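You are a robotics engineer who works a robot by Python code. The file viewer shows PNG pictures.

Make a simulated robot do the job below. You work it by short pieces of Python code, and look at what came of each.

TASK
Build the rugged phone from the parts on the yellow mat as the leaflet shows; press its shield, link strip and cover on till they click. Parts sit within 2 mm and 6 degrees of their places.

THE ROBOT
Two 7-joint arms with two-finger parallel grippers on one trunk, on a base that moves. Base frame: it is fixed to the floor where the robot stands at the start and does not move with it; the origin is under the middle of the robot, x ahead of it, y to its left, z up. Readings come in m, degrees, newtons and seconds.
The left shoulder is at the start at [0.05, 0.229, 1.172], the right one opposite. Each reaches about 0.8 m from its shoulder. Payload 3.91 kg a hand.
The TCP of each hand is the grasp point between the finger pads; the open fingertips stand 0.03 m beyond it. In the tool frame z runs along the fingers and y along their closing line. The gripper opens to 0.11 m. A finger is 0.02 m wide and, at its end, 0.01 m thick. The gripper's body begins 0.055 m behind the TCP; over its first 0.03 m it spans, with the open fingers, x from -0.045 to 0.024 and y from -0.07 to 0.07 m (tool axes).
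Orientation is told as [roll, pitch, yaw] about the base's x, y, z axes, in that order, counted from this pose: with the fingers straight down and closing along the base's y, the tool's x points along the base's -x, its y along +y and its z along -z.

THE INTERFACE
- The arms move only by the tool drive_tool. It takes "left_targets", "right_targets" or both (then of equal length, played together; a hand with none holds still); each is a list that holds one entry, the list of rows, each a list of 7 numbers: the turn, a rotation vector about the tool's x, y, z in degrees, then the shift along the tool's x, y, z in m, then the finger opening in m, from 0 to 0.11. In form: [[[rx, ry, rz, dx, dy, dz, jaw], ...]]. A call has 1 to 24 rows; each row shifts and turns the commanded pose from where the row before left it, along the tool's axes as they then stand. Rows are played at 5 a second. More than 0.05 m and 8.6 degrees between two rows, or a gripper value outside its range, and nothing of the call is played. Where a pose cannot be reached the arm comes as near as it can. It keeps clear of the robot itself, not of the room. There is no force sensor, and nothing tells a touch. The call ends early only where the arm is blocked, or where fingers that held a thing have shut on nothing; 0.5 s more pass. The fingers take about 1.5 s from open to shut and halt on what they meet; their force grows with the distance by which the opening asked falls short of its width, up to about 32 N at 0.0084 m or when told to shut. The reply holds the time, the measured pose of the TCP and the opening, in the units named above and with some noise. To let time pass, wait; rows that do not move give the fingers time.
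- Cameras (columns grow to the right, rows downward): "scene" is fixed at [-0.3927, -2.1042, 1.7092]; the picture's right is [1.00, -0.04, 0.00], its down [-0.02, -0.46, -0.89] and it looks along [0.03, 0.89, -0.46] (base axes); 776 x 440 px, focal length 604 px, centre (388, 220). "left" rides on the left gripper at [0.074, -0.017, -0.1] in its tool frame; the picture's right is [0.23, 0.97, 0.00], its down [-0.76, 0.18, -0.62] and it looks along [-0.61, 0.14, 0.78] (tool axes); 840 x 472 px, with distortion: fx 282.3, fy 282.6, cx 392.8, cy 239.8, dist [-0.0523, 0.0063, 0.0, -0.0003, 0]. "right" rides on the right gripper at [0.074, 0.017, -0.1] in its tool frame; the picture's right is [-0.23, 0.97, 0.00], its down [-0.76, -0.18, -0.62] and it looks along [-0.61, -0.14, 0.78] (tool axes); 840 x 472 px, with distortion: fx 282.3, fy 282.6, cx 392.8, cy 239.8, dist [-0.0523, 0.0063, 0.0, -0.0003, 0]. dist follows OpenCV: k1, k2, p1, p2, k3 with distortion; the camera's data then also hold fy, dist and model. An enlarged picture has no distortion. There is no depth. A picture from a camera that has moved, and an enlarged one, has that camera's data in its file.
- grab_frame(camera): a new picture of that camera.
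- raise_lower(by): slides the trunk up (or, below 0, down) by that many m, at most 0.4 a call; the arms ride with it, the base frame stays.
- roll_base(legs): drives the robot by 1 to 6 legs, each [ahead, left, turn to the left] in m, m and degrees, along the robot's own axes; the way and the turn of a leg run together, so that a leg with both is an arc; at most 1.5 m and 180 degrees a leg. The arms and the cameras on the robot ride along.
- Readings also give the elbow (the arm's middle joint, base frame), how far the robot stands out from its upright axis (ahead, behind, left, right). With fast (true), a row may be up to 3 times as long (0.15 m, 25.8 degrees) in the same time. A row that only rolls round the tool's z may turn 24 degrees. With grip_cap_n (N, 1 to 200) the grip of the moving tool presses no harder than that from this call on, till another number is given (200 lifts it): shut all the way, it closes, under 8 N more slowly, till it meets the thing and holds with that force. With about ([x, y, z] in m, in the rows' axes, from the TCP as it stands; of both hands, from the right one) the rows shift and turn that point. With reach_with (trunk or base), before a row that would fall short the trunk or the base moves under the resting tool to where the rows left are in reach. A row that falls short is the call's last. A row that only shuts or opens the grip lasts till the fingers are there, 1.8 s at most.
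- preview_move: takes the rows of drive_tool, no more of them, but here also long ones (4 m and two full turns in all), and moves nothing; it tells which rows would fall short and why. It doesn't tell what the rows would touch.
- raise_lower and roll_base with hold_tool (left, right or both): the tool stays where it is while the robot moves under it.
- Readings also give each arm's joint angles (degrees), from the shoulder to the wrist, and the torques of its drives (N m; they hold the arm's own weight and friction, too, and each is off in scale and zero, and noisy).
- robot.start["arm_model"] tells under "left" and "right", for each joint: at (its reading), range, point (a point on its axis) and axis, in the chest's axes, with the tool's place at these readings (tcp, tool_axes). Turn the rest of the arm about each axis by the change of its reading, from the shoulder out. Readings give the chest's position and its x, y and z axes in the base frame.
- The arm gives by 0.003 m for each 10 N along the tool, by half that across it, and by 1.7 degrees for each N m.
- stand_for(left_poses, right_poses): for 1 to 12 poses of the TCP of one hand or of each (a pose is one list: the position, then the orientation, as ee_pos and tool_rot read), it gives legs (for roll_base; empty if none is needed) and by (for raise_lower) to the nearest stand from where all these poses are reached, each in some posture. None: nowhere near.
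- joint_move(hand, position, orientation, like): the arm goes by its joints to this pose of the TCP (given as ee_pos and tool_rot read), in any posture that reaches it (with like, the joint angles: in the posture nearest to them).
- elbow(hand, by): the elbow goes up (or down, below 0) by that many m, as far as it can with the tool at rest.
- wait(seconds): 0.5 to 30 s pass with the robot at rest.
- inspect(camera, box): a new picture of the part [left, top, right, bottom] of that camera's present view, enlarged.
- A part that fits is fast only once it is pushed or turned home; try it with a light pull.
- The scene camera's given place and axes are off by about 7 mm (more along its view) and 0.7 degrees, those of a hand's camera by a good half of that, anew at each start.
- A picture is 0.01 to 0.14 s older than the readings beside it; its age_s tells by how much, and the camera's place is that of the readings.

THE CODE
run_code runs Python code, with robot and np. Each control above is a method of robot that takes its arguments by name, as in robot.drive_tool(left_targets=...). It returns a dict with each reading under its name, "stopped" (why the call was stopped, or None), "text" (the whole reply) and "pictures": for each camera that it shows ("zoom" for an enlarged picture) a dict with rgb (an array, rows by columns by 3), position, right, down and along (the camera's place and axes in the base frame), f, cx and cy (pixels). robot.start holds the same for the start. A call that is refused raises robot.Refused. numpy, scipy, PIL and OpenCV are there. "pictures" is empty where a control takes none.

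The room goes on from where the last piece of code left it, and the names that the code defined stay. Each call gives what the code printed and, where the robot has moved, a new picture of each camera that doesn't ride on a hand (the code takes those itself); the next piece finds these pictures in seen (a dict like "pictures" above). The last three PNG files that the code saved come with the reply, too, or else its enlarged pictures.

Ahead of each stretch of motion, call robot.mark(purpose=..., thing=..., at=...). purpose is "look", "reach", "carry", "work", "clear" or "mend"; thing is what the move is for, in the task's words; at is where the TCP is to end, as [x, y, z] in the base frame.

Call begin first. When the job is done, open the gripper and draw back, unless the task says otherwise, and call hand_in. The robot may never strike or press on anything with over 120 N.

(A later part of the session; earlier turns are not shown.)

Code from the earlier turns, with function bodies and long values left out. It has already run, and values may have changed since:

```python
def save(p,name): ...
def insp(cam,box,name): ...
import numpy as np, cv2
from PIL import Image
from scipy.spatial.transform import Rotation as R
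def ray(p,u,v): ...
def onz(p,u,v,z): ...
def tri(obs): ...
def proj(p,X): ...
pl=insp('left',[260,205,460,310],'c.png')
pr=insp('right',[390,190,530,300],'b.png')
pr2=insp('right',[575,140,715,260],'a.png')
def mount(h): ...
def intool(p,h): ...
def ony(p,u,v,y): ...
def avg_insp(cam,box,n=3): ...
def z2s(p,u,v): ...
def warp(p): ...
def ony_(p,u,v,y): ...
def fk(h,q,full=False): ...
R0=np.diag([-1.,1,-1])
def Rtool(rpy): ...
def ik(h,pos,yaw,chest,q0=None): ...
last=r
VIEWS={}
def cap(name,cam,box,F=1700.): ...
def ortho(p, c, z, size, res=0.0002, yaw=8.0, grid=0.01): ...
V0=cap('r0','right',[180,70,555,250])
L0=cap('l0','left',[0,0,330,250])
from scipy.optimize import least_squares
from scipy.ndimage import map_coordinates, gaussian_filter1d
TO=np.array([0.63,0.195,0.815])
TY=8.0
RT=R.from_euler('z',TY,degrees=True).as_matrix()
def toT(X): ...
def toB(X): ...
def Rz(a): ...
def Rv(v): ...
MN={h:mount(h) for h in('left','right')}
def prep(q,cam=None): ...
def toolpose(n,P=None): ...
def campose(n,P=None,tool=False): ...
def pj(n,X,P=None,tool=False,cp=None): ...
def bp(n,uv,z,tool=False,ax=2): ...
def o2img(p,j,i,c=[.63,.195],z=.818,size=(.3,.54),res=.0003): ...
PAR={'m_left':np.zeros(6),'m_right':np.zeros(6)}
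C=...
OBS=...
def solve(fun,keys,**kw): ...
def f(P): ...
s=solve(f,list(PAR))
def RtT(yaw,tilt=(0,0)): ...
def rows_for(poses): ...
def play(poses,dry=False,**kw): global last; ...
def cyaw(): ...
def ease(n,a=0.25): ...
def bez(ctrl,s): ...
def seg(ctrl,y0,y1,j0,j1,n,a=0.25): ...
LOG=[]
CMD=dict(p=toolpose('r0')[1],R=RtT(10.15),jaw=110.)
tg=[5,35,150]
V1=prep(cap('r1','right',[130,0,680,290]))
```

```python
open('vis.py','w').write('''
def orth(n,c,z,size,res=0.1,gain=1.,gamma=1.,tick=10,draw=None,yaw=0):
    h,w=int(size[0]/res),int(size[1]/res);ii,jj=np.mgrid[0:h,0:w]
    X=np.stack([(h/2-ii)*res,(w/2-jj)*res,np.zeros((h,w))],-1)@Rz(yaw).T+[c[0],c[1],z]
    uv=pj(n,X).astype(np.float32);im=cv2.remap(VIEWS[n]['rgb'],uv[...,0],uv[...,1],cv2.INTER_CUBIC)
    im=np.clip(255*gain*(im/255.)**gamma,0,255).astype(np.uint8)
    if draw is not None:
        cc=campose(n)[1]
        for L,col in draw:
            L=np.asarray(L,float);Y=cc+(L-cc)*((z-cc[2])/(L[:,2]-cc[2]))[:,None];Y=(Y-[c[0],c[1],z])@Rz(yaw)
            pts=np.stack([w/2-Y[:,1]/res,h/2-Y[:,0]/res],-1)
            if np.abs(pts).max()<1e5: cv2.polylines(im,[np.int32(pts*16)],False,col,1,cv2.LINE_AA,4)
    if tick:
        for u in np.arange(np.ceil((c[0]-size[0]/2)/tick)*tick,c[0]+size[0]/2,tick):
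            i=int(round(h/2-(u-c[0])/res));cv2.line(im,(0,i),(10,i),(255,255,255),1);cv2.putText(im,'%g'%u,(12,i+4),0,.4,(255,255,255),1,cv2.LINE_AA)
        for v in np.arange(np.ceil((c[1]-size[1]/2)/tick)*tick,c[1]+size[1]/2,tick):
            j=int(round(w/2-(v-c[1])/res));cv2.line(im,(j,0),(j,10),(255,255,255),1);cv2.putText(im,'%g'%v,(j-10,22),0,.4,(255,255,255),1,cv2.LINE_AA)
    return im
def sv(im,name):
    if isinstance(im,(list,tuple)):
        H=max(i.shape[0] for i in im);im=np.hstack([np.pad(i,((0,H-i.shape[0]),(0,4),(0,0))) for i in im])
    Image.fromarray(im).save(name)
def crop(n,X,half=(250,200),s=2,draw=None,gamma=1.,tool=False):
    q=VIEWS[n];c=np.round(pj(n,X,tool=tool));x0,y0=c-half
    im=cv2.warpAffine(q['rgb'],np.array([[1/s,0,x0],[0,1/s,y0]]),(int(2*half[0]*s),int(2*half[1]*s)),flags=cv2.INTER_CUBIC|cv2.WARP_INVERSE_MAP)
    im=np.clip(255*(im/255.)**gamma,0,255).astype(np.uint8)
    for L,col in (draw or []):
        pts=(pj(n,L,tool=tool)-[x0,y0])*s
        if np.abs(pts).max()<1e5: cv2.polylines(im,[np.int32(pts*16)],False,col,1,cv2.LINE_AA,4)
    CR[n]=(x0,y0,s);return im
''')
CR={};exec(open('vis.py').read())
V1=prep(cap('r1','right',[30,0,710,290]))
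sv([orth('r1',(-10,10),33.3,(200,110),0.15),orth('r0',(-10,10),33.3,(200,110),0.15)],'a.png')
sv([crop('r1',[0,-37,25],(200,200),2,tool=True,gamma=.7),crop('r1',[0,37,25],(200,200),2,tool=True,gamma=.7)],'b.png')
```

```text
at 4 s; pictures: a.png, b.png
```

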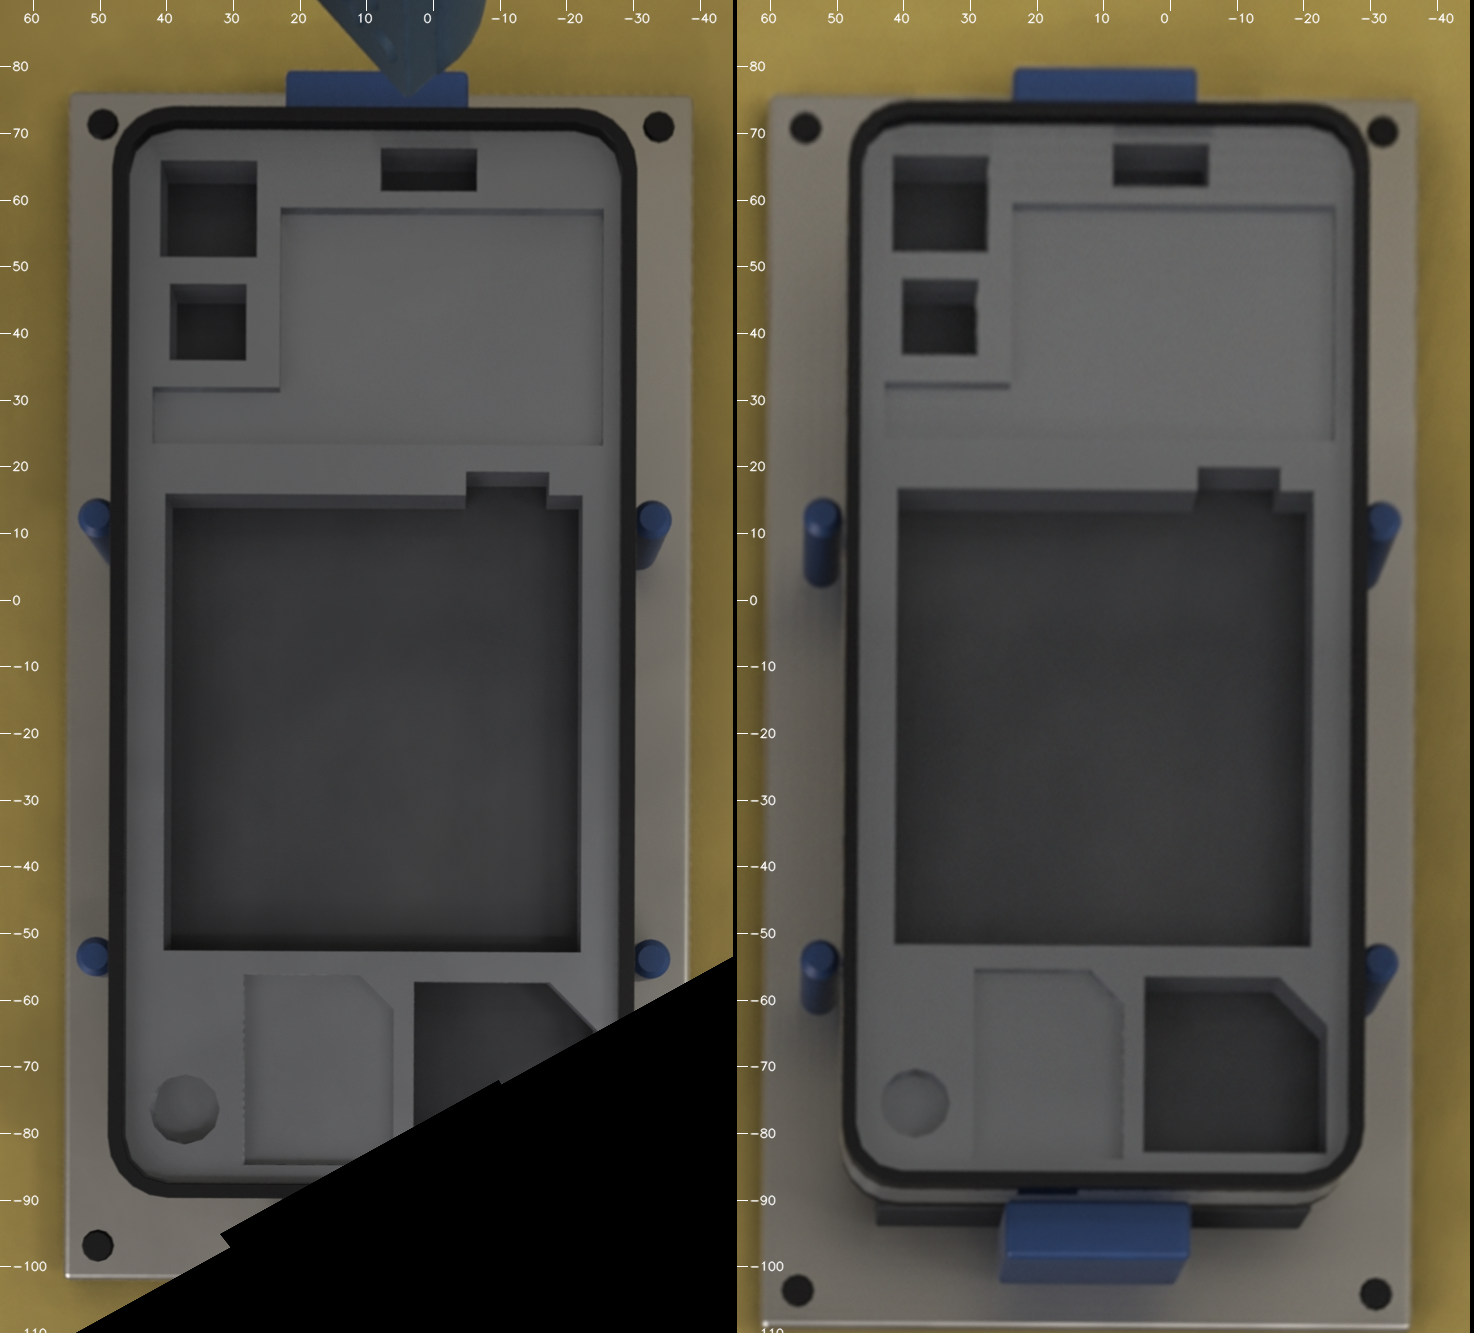

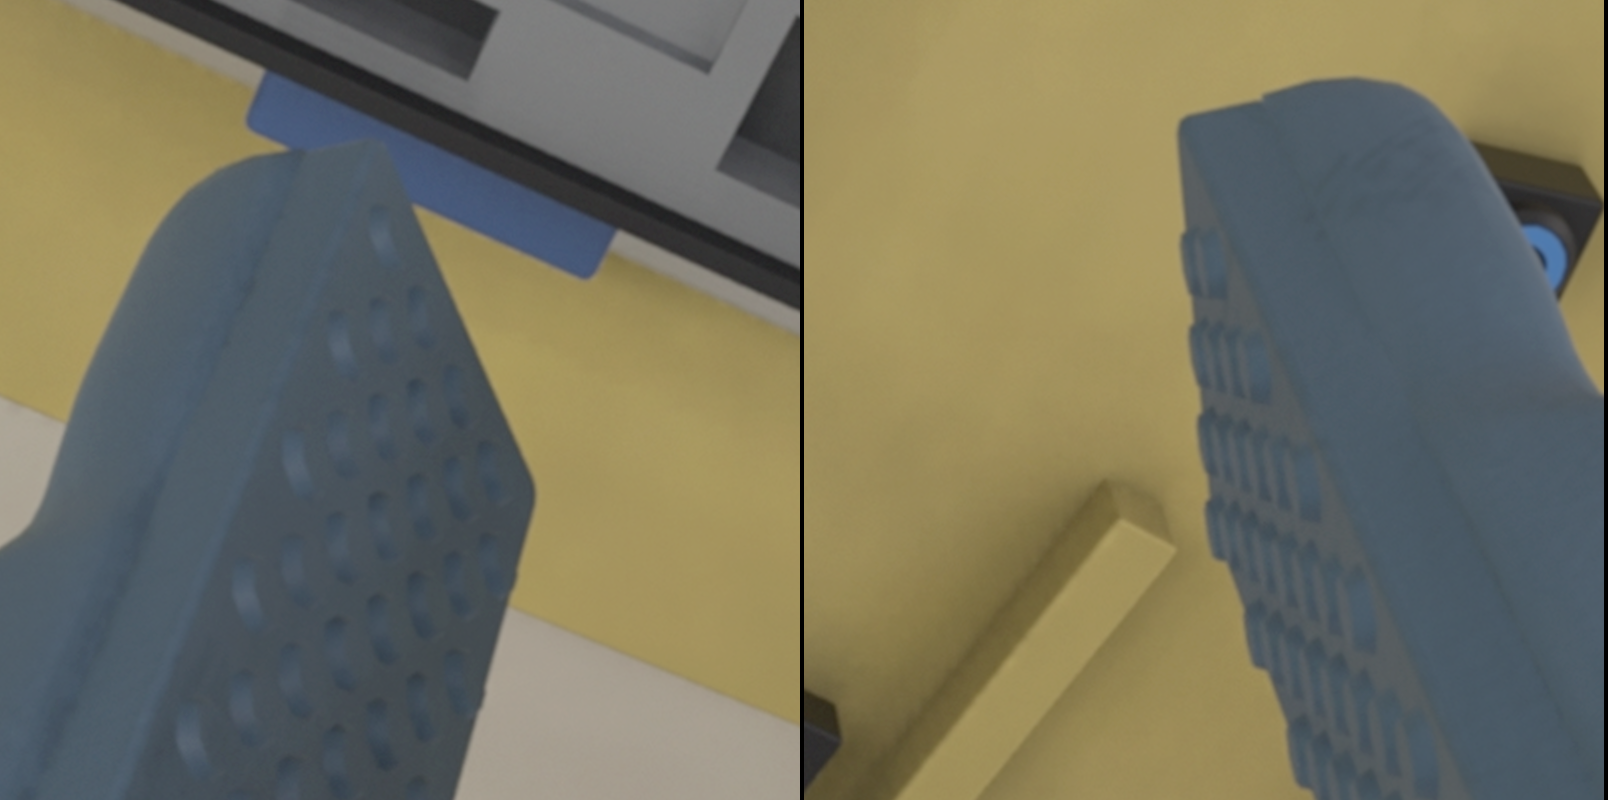

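```python
open('edge.py','w').write('''
def rect(u0,u1,v0,v1): return np.array([[u0,v0],[u1,v0],[u1,v1],[u0,v1]],float)
def crect(a,b): return rect(-a/2,a/2,-b/2,b/2)
def circ(r,n=16,c=(0,0)):
    t=np.arange(n)*2*np.pi/n; return np.c_[np.cos(t),np.sin(t)]*r/np.cos(np.pi/n)*0.997+c
def place(V2,z,pose):
    V=np.c_[V2,np.full(len(V2),z)];Rm=Rz(pose[3])
    if len(pose)>4: Rm=Rv([pose[4],pose[5],0])@Rm
    return V@Rm.T+pose[:3]
# a shape: keys, fn(P,n)->(top,bottom or None) (CCW from above), kind: flat/solid/pocket
def shape(name,keys,fn,kind='flat',edges=None,tool=False,round_=False,step=3.,bottom=True,inner=True,sig=1.):
    SH[name]=dict(keys=keys,fn=fn,kind=kind,edges=edges,tool=tool,round=round_,step=step,bottom=bottom,inner=inner,sig=sig)
def verts(s,P,n):
    t,b=SH[s]['fn'](P,n); return t if b is None else np.vstack([t,b])
def vis_edges(s,n):
    S=SH[s];t,b=S['fn'](PAR,n);m=len(t);cp=campose(n,None,S['tool']);c=cp[1];E=[]
    face=[]
    for i in range(m):
        j=(i+1)%m;use=S['edges'] is None or i in S['edges']
        if b is None:
            if use:E.append((i,j))
            continue
        nr=np.cross(t[j]-t[i],t[i]-b[i]);nr/=np.linalg.norm(nr)+1e-9
        if S['kind']=='pocket': nr=-nr
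        seen_=(c-t[i])@nr>0
        a,bb,cc=pj(n,np.array([t[i],t[j],(b[i]+b[j])/2]),cp=cp);d=(bb-a)/(np.linalg.norm(bb-a)+1e-9);hp=abs(d[0]*(cc-a)[1]-d[1]*(cc-a)[0])
        face.append((seen_,hp))
        if not use: continue
        if not seen_: E.append((i,j))
        elif hp>7:
            if S['inner']:E.append((i,j))
            if S['bottom']:E.append((i+m,j+m))
    if b is not None and S['kind']=='solid' and not S['round'] and S['edges'] is None:
        for i in range(m):
            if face[i][0]!=face[i-1][0] and np.linalg.norm(t[i]-b[i])>2.4: E.append((i,i+m))
    return E
def boxpts(x,y,z): return np.array([[a,b,c] for a in x for b in y for c in z],float)
def handmask(n):
    q=VIEWS[n];m=np.zeros(q['rgb'].shape[:2],np.uint8);w=PAR['w_'+n][0]/2 if 'w_'+n in PAR else 55
    for s in(-1,1):
        for B in (boxpts((-11,11),(s*(w-.7),s*(w+12)),(31,10)),boxpts((-12.5,12.5),(s*(w+3),s*(w+18)),(18,-50)),boxpts((-11,11),(s*(w-.7),s*(w+5)),(31,-55))):
            cv2.fillConvexPoly(m,cv2.convexHull(np.int32(pj(n,B,tool=True))),1)
    cv2.fillConvexPoly(m,cv2.convexHull(np.int32(pj(n,boxpts((-45,25),(-72,72),(-54,-90)),tool=True))),1)
    m[cv2.dilate((q['rgb'].max(2)==0).astype(np.uint8),np.ones((1,1)))>0]|=2
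    m=((m&1)|cv2.dilate(cv2.erode(m>>1,np.ones((9,9))),np.ones((31,31)))).astype(np.uint8)
    return m
def occluded(X,c,boxes):
    o=np.zeros(len(X),bool)
    for lo,hi in boxes:
        d=c-X;d=np.where(np.abs(d)<1e-9,1e-9,d);t0=(np.array(lo)-X)/d;t1=(np.array(hi)-X)/d
        a=np.minimum(t0,t1).max(1);b=np.maximum(t0,t1).min(1);o|=(a<b)&(a>0)&(a<1)
    return o
def measure(s,n,rng=6,thr=2.0,occ=()):
    S=SH[s];q=VIEWS[n];V=verts(s,PAR,n);cp=campose(n,None,S['tool']);I=[];T=[];HL=[]
    for i,j in vis_edges(s,n):
        L=np.linalg.norm(V[j]-V[i]);mg=0.25*L if S['round'] else min(0.8,L*0.2);k=max(1,int((L-2*mg)/S['step']))
        for a in range(k): I.append((i,j));T.append((mg+(a+.5)*(L-2*mg)/k)/L);HL.append(min((L-2*mg)/k,4)/2/L)
    EO.pop((s,n),None)
    if not I: return 0
    I=np.array(I);T=np.array(T)[:,None];HL=np.array(HL)[:,None];D=V[I[:,1]]-V[I[:,0]];X=V[I[:,0]]+T*D
    a=pj(n,X-HL*D,cp=cp);b=pj(n,X+HL*D,cp=cp);c=(a+b)/2;H,W=q['rgb'].shape[:2];mg=rng+6
    ok=np.ones(len(X),bool)
    for e in(a,b): ok&=(e[:,0]>mg)&(e[:,0]<W-mg)&(e[:,1]>mg)&(e[:,1]<H-mg)
    if not S['tool']:
        if 'mask' not in q: q['mask']=handmask(n)
        for e in(a,b,c): ok[ok]&=q['mask'][e[ok,1].astype(int),e[ok,0].astype(int)]==0
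        ok&=~occluded(X,cp[1],OCC)
    for hull in list(occ)+(q.get('occ',[]) if S.get('static') else []):
        hh=cv2.convexHull(np.float32(hull));ok&=np.array([o and cv2.pointPolygonTest(hh,(float(x),float(y)),True)<-12 for (x,y),o in zip(c,ok)])
    if not ok.any(): return 0
    a,b,c,I,T=a[ok],b[ok],c[ok],I[ok],T[ok];d=b-a;nr=np.c_[-d[:,1],d[:,0]]/np.linalg.norm(d,axis=1)[:,None]
    off=np.arange(-rng-4,rng+4.01,.5);al=np.linspace(-.5,.5,15)
    G=(c[:,None,None]+al[None,:,None,None]*d[:,None,None]+off[None,None,:,None]*nr[:,None,None]).astype(np.float32).reshape(-1,len(off),2)
    pr_=cv2.remap(q['rgb'],G[...,0],G[...,1],cv2.INTER_LINEAR).reshape(len(c),15,len(off),3).astype(float).mean(1)
    g=np.linalg.norm(gaussian_filter1d(pr_,2.0,axis=1,order=1)*2,axis=2);out=[]
    for k in range(len(c)):
        gg=g[k];pk=[i for i in range(8,len(off)-8) if gg[i]>=gg[i-1] and gg[i]>gg[i+1] and gg[i]>thr]
        if not pk: continue
        i=max(pk,key=lambda i:gg[i]**.6*np.exp(-.5*(off[i]/(rng*.6))**2))
        o=off[i]+.5*.5*(gg[i-1]-gg[i+1])/(gg[i-1]-2*gg[i]+gg[i+1]);out.append((k,o,gg[i]))
    if not out: return 0
    k=np.array([o[0] for o in out]);o=np.array([o[1] for o in out]);gs=np.array([x[2] for x in out])
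    EO[(s,n)]=dict(I=I[k],T=T[k],uv=c[k]+nr[k]*o[:,None],sig=S['sig']*np.sqrt(.35**2+(1.5/gs)**2),tot=len(c));return len(k)
def eres(s,n,P):
    e=EO[(s,n)];V=verts(s,P,n);D=V[e['I'][:,1]]-V[e['I'][:,0]];X=V[e['I'][:,0]]+e['T']*D;cp=campose(n,P,SH[s]['tool'])
    a=pj(n,X,cp=cp);d=pj(n,X+D*.01,cp=cp)-a;d/=np.linalg.norm(d,axis=1)[:,None];x=e['uv']-a
    return (d[:,0]*x[:,1]-d[:,1]*x[:,0])/e['sig']
def vkey(n): return 'v_'+VIEWS[n].get('same',n)
def groups(views=None,shapes=None):
    G=[]
    for (s,n) in EO:
        if (views is not None and n not in views) or (shapes is not None and s not in shapes): continue
        ks=list(SH[s]['keys'])+['m_'+VIEWS[n]['cam']]+(['w_'+n] if SH[s]['tool'] else [vkey(n)])
        G.append((ks,lambda P,s=s,n=n:eres(s,n,P),True))
    return G
def gn(G,free,it=6,c=2.0):
    free=[k for k in dict.fromkeys(free)];ix={};N=0
    for k in free: ix[k]=np.arange(N,N+len(PAR[k]));N+=len(PAR[k])
    G=[g for g in G if any(k in ix for k in g[0])]
    for _ in range(it):
        A=np.eye(N)*1e-4;b=np.zeros(N)
        for ks,fn,rob in G:
            r=fn(PAR);J=[];id_=[]
            for k in dict.fromkeys(ks):
                if k not in ix: continue
                for i in range(len(PAR[k])):
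                    if k in PRI and PRI[k][1][i]<2e-4: continue
                    o=PAR[k][i];PAR[k][i]=o+1e-4;J.append((fn(PAR)-r)/1e-4);PAR[k][i]=o;id_.append(ix[k][i])
            if not J: continue
            J=np.array(J).T;w=1/(1+(r/c)**2)**(1.5) if rob else np.ones(len(r))
            A[np.ix_(id_,id_)]+=J.T@(J*w[:,None]);b[id_]-=J.T@(w*r)
        for k in free:
            if k in PRI: mu,sg=PRI[k];A[ix[k],ix[k]]+=1/sg**2;b[ix[k]]-=(PAR[k]-mu)/sg**2
        dx=np.linalg.solve(A,b)
        for k in free: PAR[k]=PAR[k]+dx[ix[k]]
        if np.abs(dx).max()<2e-3: break
    sd=np.sqrt(np.diag(np.linalg.inv(A)));return {k:sd[ix[k]] for k in free}
def par(k,v,sg):
    PAR[k]=np.array(v,float);PRI[k]=(np.array(v,float),np.broadcast_to(np.maximum(np.array(sg,float),1e-4),PAR[k].shape).copy())
def stats(n,shapes=None):
    return {s:(int((np.abs(eres(s,n,PAR))<2.5).sum()),EO[(s,m)]['tot']) for (s,m) in EO if m==n and (shapes is None or s in shapes)}
def lines(ss,n,col=(255,0,0),all_=False):
    out=[]
    for s in ss:
        V=verts(s,PAR,n)
        if SH[s]['tool']: Rt,t=toolpose(n);V=V@Rt.T+t
        out+=[(V[[i,j]],col) for i,j in vis_edges(s,n)]
    return out
''')
SH={};EO={};PRI={};exec(open('edge.py').read())
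OCC=[((-89,-29,14),(74,48.5,31))]
for k in list(PAR):
    PAR[k]=np.array(PAR[k])
    if k[:2]=='v_': PRI[k]=(np.zeros(6),np.array([.5,.5,.5,.06,.06,.06]))
    if k[:2]=='m_': PRI[k]=(np.zeros(6),np.array([4,4,4,.4,.4,.4]))
def T2img(n,u,v,z): return pj(n,[u,v,z])
for k,(j,i) in {'sFL':(103,124),'sNL':(97.5,1245),'batFL':(165.5,493),'batNL':(163.5,950),'batNR':(580.5,952),'batFR':(582.5,496),'gFL':(160.5,160)}.items():
    OBS.append((k,'r1',pj('r1',[-10+(666.5-i)*.15,10+(366.5-j)*.15,33.3])))
def pgroups(): return [(['p_'+k,vkey(n),'m_'+VIEWS[n]['cam']],lambda P,k=k,n=n,uv=uv:(pj(n,P['p_'+k],P)-uv)/0.7,True) for k,n,uv in OBS]
gn(pgroups(),list(PAR),c=30);gn(pgroups(),list(PAR))
for k in PAR: print(k,PAR[k])
sv([orth('r1',(0,170),15,(280,200),0.2),orth('r0',(0,170),15,(280,200),0.2)],'a.png')
sv([orth('r1',(0,-150),15,(280,200),0.2),orth('r0',(0,-150),15,(280,200),0.2)],'b.png')
```

```text
m_left [-2.95 -0.71  1.9  -0.27  0.02  0.64]
m_right [ 1.41  0.26 -1.86  0.04 -0.2   0.02]
v_r0 [ 0.25 -0.2   0.46 -0.01 -0.04 -0.01]
v_l0 [-0.63  0.1  -0.27 -0.01  0.06  0.02]
v_ls [ 0.61 -0.31  0.24 -0.   -0.06 -0.03]
v_rs [-0.36  0.3  -0.2   0.01  0.04  0.03]
p_sFL [83.96 52.1  15.09]
p_sNL [-98.37  53.36  14.73]
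p_sNR [-99.14 -37.26  14.82]
p_motor [-101.21  163.26   19.45]
p_ear [-101.71  113.22   21.67]
p_sim [-86.44 204.84  11.19]
p_bcam [ -2.5  128.46  18.5 ]
p_sh1 [-33.81 121.58  18.63]
p_sh6 [-54.54 111.96  18.6 ]
p_spk [74.55 99.33 15.19]
p_st1 [105.87 -85.85  10.73]
p_st2 [  17.78 -104.66   11.22]
p_batFL [16.89 38.44 33.9 ]
p_batNL [-51.32  38.96  33.73]
p_batNR [-51.82 -23.4   34.  ]
p_batFR [ 16.25 -23.84  34.15]
p_gFL [66.8  39.12 33.97]
p_spNR [-83.21 -25.17  34.42]
p_spNL [-82.69   1.73  33.95]
p_covw [109.47 236.13  18.61]
p_matFL [134.92 260.27   8.05]
p_matNL [-136.74  262.49    7.82]
p_bar [ 30.92 122.1   15.45]
p_ped [-17.03 -92.24  16.08]
v_r1 [ 0.13  0.1  -0.23  0.01  0.   -0.02]
at 4 s; pictures: none, as the robot has not moved
```

```python
sv([orth('r1',(0,170),15.7,(280,190),0.22),orth('r0',(0,170),15.7,(280,190),0.22)],'a.png')
sv([orth('r1',(0,-155),15.7,(280,190),0.22),orth('r0',(0,-155),15.7,(280,190),0.22)],'b.png')
```

```text
at 4 s; pictures: a.png, b.png
```

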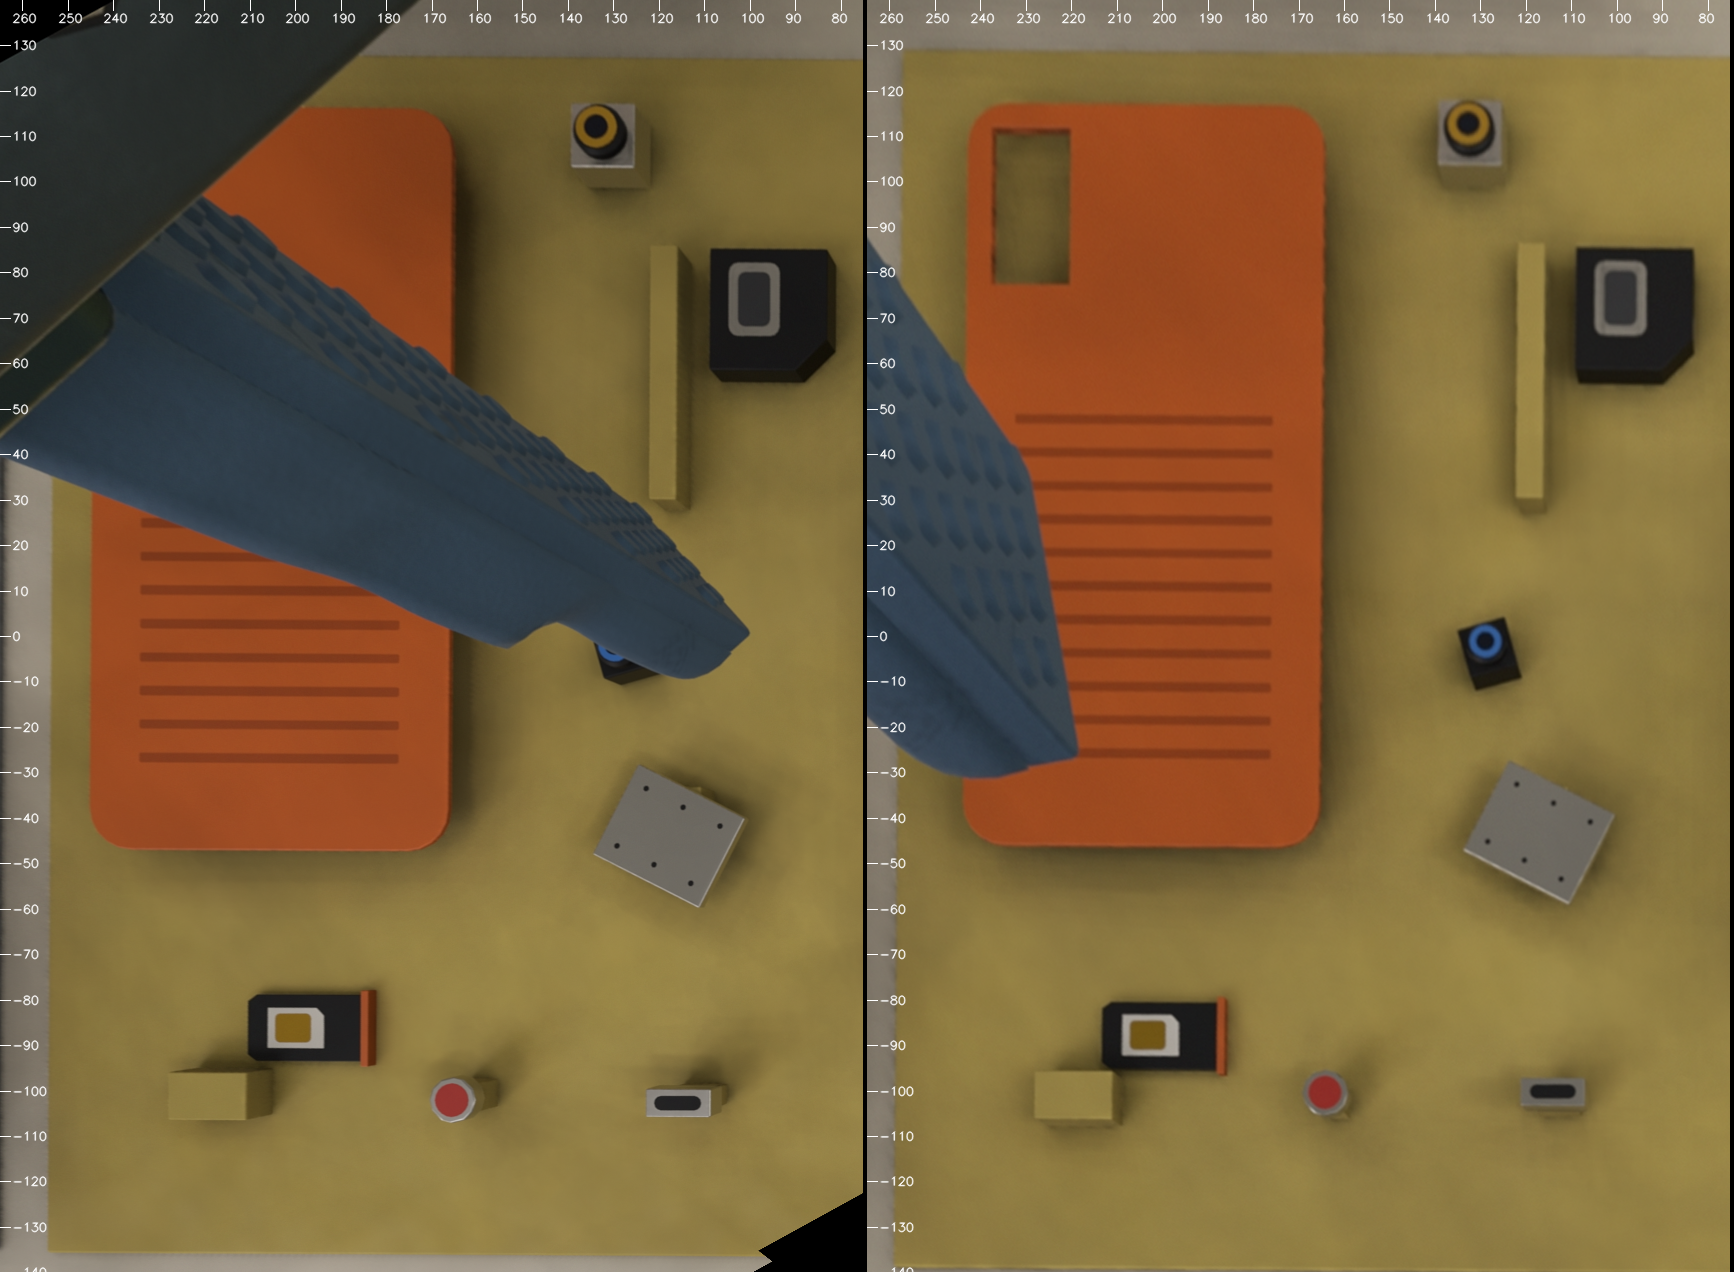

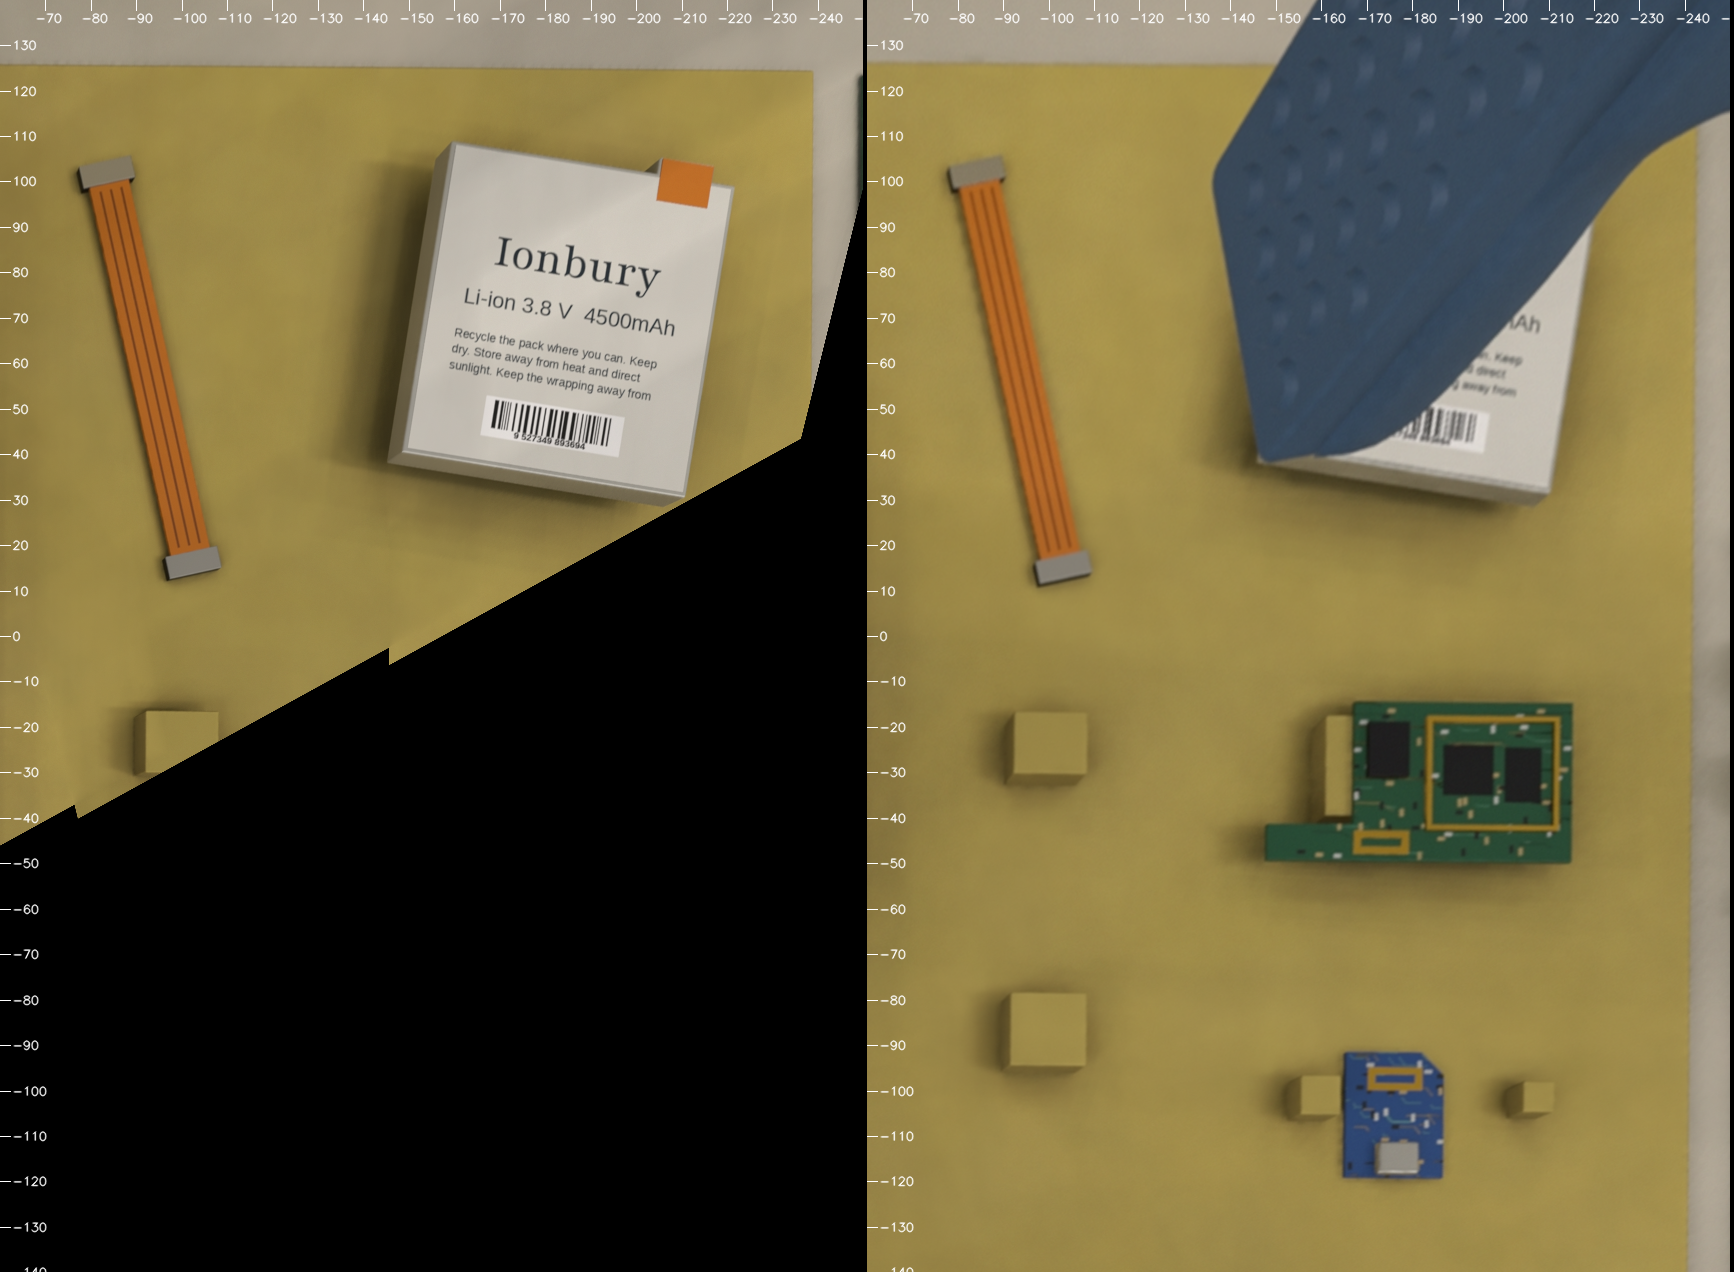

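```python
par('ph',[-7.5,7.46,33.95,-0.45],[9,9,9,3]); par('clr',[0.2],[0.1]); par('mat',[-2.5,6,8,-.45,272,510],[9]*6)
def chamf(a,b,c): # CCW, chamfer at +u,-v
    return np.array([[-a/2,-b/2],[a/2-c,-b/2],[a/2,-b/2+c],[a/2,b/2],[-a/2,b/2]])
def grow(V,e):
    d=np.roll(V,-1,0)-V;n=np.c_[d[:,1],-d[:,0]];n/=np.linalg.norm(n,axis=1)[:,None];m=np.roll(n,1,0)
    return V+e*(n+m)/(1+(n*m).sum(1))[:,None]
OUT={'gold':crect(14,14),'bcam':crect(11,11),'ear':crect(6,14),'spk':chamf(26,27,7),'blue':chamf(28,22,5),'motor':circ(4.92),
 'green':np.array([[-17.5,-24],[17.5,-24],[17.5,24],[-9.5,24],[-9.5,43],[-17.5,43]]),
 'bat':np.array([[-34,-31],[34,-31],[34,-26],[37.5,-26],[37.5,-14],[34,-14],[34,31],[-34,31.]])}
LOC={'gold':(67,25),'bcam':(50,25),'ear':(73,-8),'spk':(-62,-20),'blue':(-62,8),'motor':(-68,28),'green':(49.5,-10),'bat':(-10,0)}
DEP={'gold':6.2,'bcam':6.2,'ear':5.5,'spk':6.2,'blue':1.8,'motor':3.5,'green':1.8,'bat':6.2}
for k in OUT:
    par('pk_'+k,[*LOC[k],DEP[k]],[.05,.05,1] if k in('gold','bat','spk') else [.3,.3,1])
    def fn(P,n,k=k):
        V=grow(OUT[k],P['clr'][0])+P['pk_'+k][:2];return place(V,0,P['ph']),place(V,-P['pk_'+k][2],P['ph'])
    shape('pk_'+k,['ph','clr','pk_'+k],fn,'pocket',round_=k=='motor')
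par('scr',[15,2.5],[3,1])
for k,p in {'sFL':PAR['p_sFL'][:2],'sNL':PAR['p_sNL'][:2],'sNR':PAR['p_sNR'][:2],'sFR':(PAR['p_sFL']+PAR['p_sNR']-PAR['p_sNL'])[:2]}.items():
    par(k,p,5);shape(k,[k,'scr'],lambda P,n,k=k:(place(circ(P['scr'][1],12),0,np.r_[P[k],P['scr'][0],0]),None),round_=True)
shape('mat',['mat'],lambda P,n:(place(crect(*P['mat'][4:]),0,P['mat'][:4]),None),step=12,sig=2.5)
par('pedh',[8],[1])
for k,p in {'bar':(58.3,119.1,56,6),'pS':(-100.8,219.4,10.5,17),'pA':(-23.4,-100.3,13.5,16.3),'pB':(-86.4,-99.8,16,16.5),'pC':(-100.8,-159.7,8.4,8.4),'pD':(-101.2,-207.5,6.6,6.6)}.items():
    par(k,p,3);shape(k,[k,'mat','pedh'],lambda P,n,k=k:tuple(place(crect(*P[k][2:]),z,np.r_[P[k][:2],P['mat'][2:4]]) for z in(P['pedh'][0],0)),'solid',bottom=False,sig=1.3)
for s in SH: SH[s]['static']=True
STATIC=list(SH)
# parts: pose = centre of top face
def part(k,pose,h,sgh=1.5,**kw):
    par('o_'+k,list(pose)+[0,0],[5,5,5,5,0,0]);par('h_'+k,[h,0],[sgh,.15])
    shape(k,['o_'+k,'h_'+k],lambda P,n,k=k:tuple(place(grow(OUT[k],P['h_'+k][1]),z,P['o_'+k]) for z in(0,-P['h_'+k][0])),'solid',**kw)
def decal(name,k,v,kind='rect',sg=None):
    par(name,v,sg if sg is not None else 1.)
    if kind=='rect': fn=lambda P,n:(place(crect(*P[name][3:])+P[name][:2],P[name][2],P['o_'+k]),None)
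    else: fn=lambda P,n:(place(circ(P[name][3],12,P[name][:2]),P[name][2],P['o_'+k]),None)
    shape(name,[name,'o_'+k],fn,round_=kind!='rect')
part('spk',(72.6,96.3,14.5,-90.5),6.3)
decal('spk_g','spk',[-3,2,0.2,11.2,16.2],sg=[1,1,.3,1,1]);decal('spk_g2','spk',[-3,2,0.2,7,12],sg=[1,1,.3,1,1]);SH['spk_g']['round']=SH['spk_g2']['round']=True
# cover lines as landmarks
par('o_cov',[34.6,203.2,18.6,-.45,0,0],[5,5,5,5,0,0]);par('cl',[-61,7.35,1.0,28],[2,.2,.3,1])
def covl(P,n):
    c=P['cl'];return place(np.vstack([rect(c[0]+i*c[1]-c[2],c[0]+i*c[1]+c[2],-c[3],c[3]) for i in range(11)]),0,P['o_cov']),None
shape('covl',['o_cov','cl'],covl,edges=[4*i+j for i in range(11) for j in (0,1,2)],step=14)
# fingers
par('fing',[9.6,30,0.6,0,0],[.5,0,.4,.2,.2])
def finger(s):
    def fn(P,n):
        hw,zt,e,dx,dz=P['fing'];y=s*(P['w_'+n][0]/2+e);x=s*dx;zt+=s*dz
        return np.array([[hw+x,y,zt],[-hw+x,y,zt],[-hw+x,y,zt-4]]),None
    return fn
shape('fA',['fing'],finger(-1),edges=[0,1],tool=True,step=2);shape('fB',['fing'],finger(1),edges=[0,1],tool=True,step=2)
par('w_r0',[109.95],.08);par('w_r1',[69.7],.15)
for n in('r0','r1'): VIEWS[n].pop('mask',None)
ALL=STATIC+['spk','spk_g','spk_g2','covl']
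sv([orth(n,(0,100),15.7,(270,300),0.33,draw=lines(ALL,n)) for n in('r1','l0')],'a.png')
```

```text
at 4 s; pictures: a.png
```

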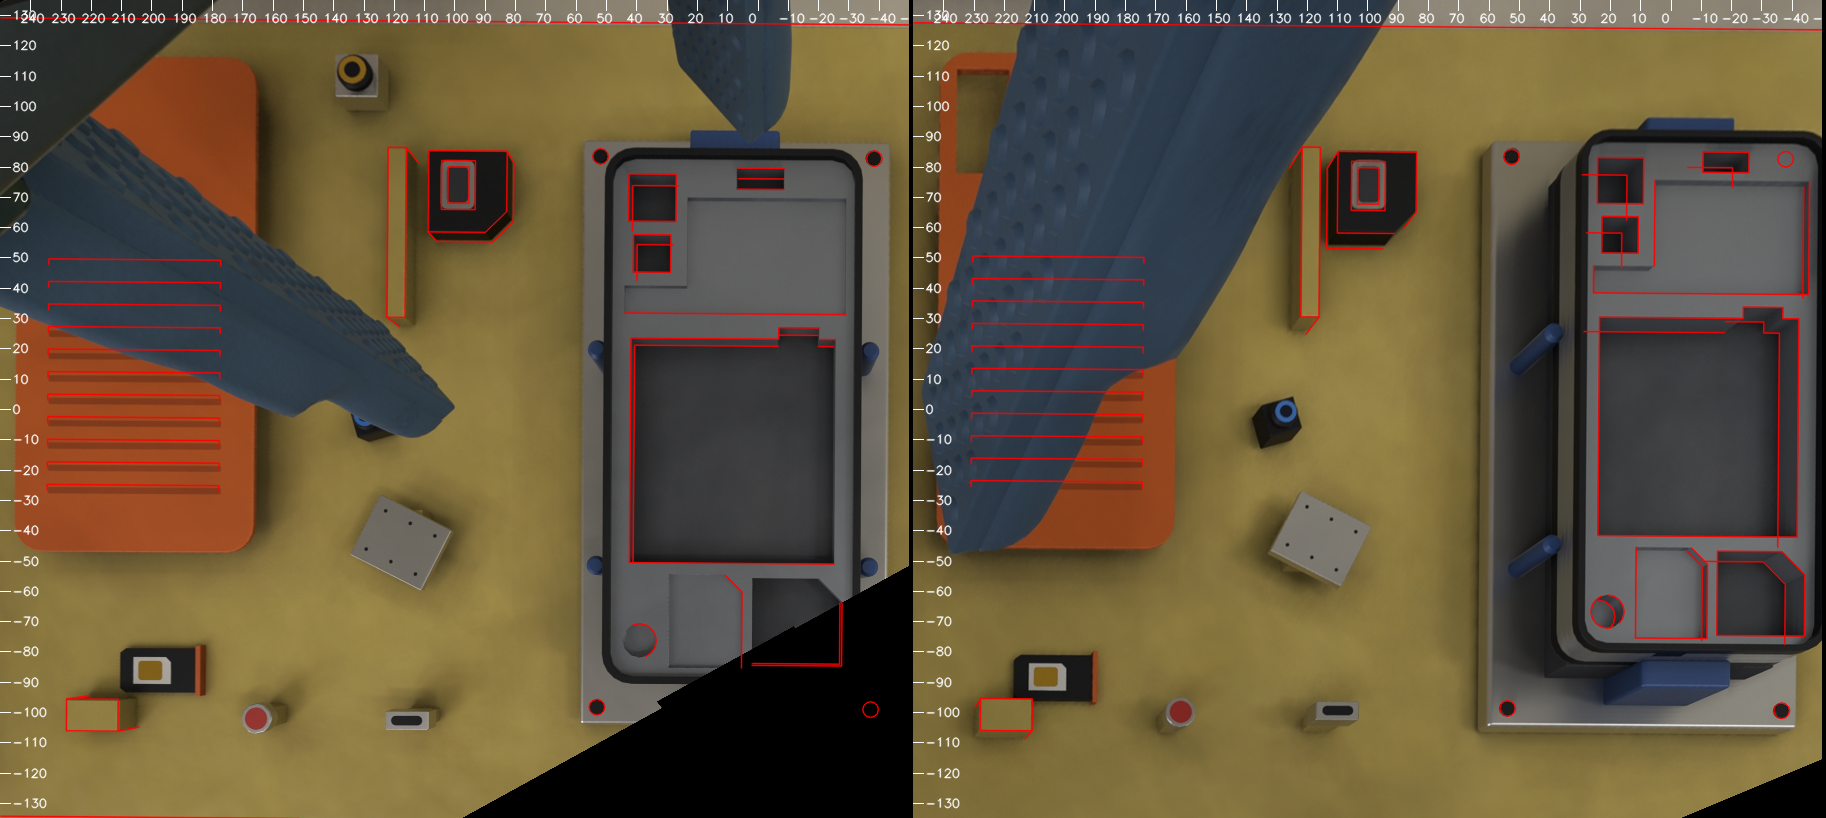

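```python
src=open('edge.py').read()
src=src.replace("    for hull in list(occ)","""    if S['kind']=='pocket':
        m=len(V)//2;pg=np.float32(pj(n,V[:m],cp=cp))
        for e in(a,b): ok&=np.array([i[0]<m or cv2.pointPolygonTest(pg,(float(x),float(y)),True)>3 for (x,y),i in zip(e,I)])
    for hull in list(occ)""")
open('edge.py','w').write(src);exec(src)
PAR['cl'][0]-=0.9
def bundle(it=5):
    G=groups()+pgroups();free=[k for g in G for k in g[0]]
    return gn(G,free,it)
for rng in (8,4,3):
    for n in('r0','l0','r1'):
        for s in ALL: measure(s,n,rng if s!='mat' else rng+3)
        if n[0]=='r':
            for s in('fA','fB'): measure(s,n,rng*2)
    sd=bundle()
for k in sd:
    if k[:2]!='p_': print(k,PAR[k],sd[k])
for n in('r0','l0','r1'):print(stats(n))
sv([crop('r1',[0,y,25],(200,200),2,tool=True,gamma=.7,draw=[(verts(s,PAR,'r1'),(255,0,0))]) for y,s in((-37,'fA'),(37,'fB'))],'b.png')
```

```text
ph [-7.27  7.09 32.13 -0.42] [0.68 0.45 0.58 0.08]
clr [0.22] [0.01]
pk_gold [66.97 24.98  5.99] [0.03 0.03 0.05]
m_right [ 1.11  0.16 -0.07  0.13 -0.16  0.03] [0.75 0.18 0.49 0.04 0.04 0.08]
v_r0 [ 0.26 -0.08  0.07  0.01 -0.07  0.03] [0.35 0.32 0.33 0.04 0.04 0.04]
pk_bcam [49.98 24.98  5.97] [0.04 0.03 0.06]
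pk_ear [72.98 -7.98  5.99] [0.04 0.06 0.06]
pk_spk [-61.96 -19.99   5.99] [0.03 0.03 0.03]
pk_blue [-62.     7.98   1.96] [0.05 0.03 0.03]
pk_motor [-67.98  27.99   3.58] [0.04 0.04 0.06]
pk_green [49.42 -9.96  1.96] [0.04 0.04 0.03]
pk_bat [-10.     0.02   5.98] [0.03 0.03 0.02]
sFL [84.31 51.65] [0.66 0.53]
scr [13.11  2.52] [0.58 0.01]
sNL [-98.22  53.02] [0.66 0.4 ]
sNR [-98.84 -37.56] [0.7 0.4]
sFR [ 83.67 -38.9 ] [0.7  0.53]
mat [ -3.23   6.85   6.62  -0.42 271.94 507.74] [0.68 0.46 0.58 0.08 0.09 0.16]
bar [ 58.38 118.57  55.8    5.92] [0.64 0.5  0.11 0.02]
pedh [7.28] [0.06]
pS [-100.8   218.91   10.42   17.05] [0.63 0.4  0.03 0.05]
pA [ -23.14 -100.76   13.52   16.01] [0.74 0.44 0.07 0.05]
pB [ -86.12 -100.29   15.95   16.63] [0.74 0.41 0.07 0.08]
pC [-100.49 -160.31    8.48    8.78] [0.79 0.41 0.1  0.12]
pD [-100.76 -208.22    6.84    6.68] [0.83 0.42 0.14 0.18]
o_spk [ 72.8   95.83  12.79 -90.48   0.     0.  ] [0.64 0.52 0.58 0.12 0.   0.  ]
h_spk [ 5.37 -0.06] [0.05 0.01]
spk_g [-3.07  2.07  0.37 11.34 16.28] [0.03 0.05 0.06 0.05 0.08]
spk_g2 [-3.07  2.07  0.41  7.1  11.98] [0.04 0.06 0.07 0.07 0.08]
o_cov [ 34.22 202.65  16.39  -0.39   0.     0.  ] [1.95 0.49 0.58 0.09 0.   0.  ]
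cl [-61.06   7.29   1.    28.12] [1.86 0.01 0.3  0.03]
fing [ 9.53 30.    0.33  0.01 -0.11] [0.49 0.   0.2  0.2  0.19]
w_r0 [109.98] [0.08]
m_left [-2.87 -1.5   4.   -0.26 -0.    0.57] [0.78 0.59 0.72 0.05 0.05 0.09]
v_l0 [-0.84  0.04 -0.3  -0.01  0.07  0.02] [0.43 0.42 0.43 0.05 0.05 0.05]
v_r1 [-0.11  0.    0.1  -0.05  0.03 -0.08] [0.32 0.4  0.33 0.04 0.04 0.04]
w_r1 [69.57] [0.13]
v_ls [ 0.83 -0.33  0.24 -0.01 -0.07 -0.03] [0.43 0.43 0.43 0.05 0.05 0.05]
v_rs [-0.18  0.49 -0.01  0.03  0.01  0.04] [0.43 0.43 0.43 0.05 0.05 0.05]
{'pk_gold': (15, 15), 'pk_bcam': (11, 11), 'pk_ear': (12, 12), 'pk_spk': (31, 31), 'pk_blue': (9, 14), 'pk_motor': (8, 8), 'pk_green': (10, 31), 'pk_bat': (77, 77), 'sFL': (12, 12), 'sNL': (12, 12), 'sNR': (12, 12), 'sFR': (12, 12), 'mat': (106, 106), 'bar': (21, 22), 'pS': (16, 16), 'pA': (16, 16), 'pB': (20, 20), 'pC': (10, 10), 'pD': (5, 6), 'spk': (32, 32), 'spk_g': (6, 6), 'spk_g2': (4, 4), 'covl': (34, 34), 'fA': (3, 9), 'fB': (8, 9)}
{'pk_gold': (20, 20), 'pk_bcam': (14, 14), 'pk_ear': (12, 12), 'pk_spk': (39, 39), 'pk_blue': (24, 29), 'pk_motor': (18, 19), 'pk_green': (52, 52), 'pk_bat': (120, 121), 'sFL': (12, 12), 'sNL': (12, 12), 'sNR': (11, 12), 'mat': (65, 65), 'bar': (25, 25), 'pS': (16, 16), 'pA': (6, 6), 'spk': (35, 36), 'spk_g': (6, 6), 'spk_g2': (4, 4), 'covl': (1, 1)}
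{'pk_gold': (22, 22), 'pk_bcam': (16, 16), 'pk_ear': (12, 12), 'pk_blue': (6, 6), 'pk_motor': (7, 7), 'pk_green': (21, 21), 'pk_bat': (101, 101), 'sFL': (7, 7), 'sNL': (12, 12), 'sFR': (12, 12), 'mat': (60, 60), 'bar': (39, 39), 'pS': (16, 16), 'pA': (9, 9), 'spk': (43, 44), 'spk_g': (6, 6), 'spk_g2': (4, 4), 'covl': (25, 25), 'fA': (0, 9), 'fB': (4, 9)}
at 4 s; pictures: b.png
```

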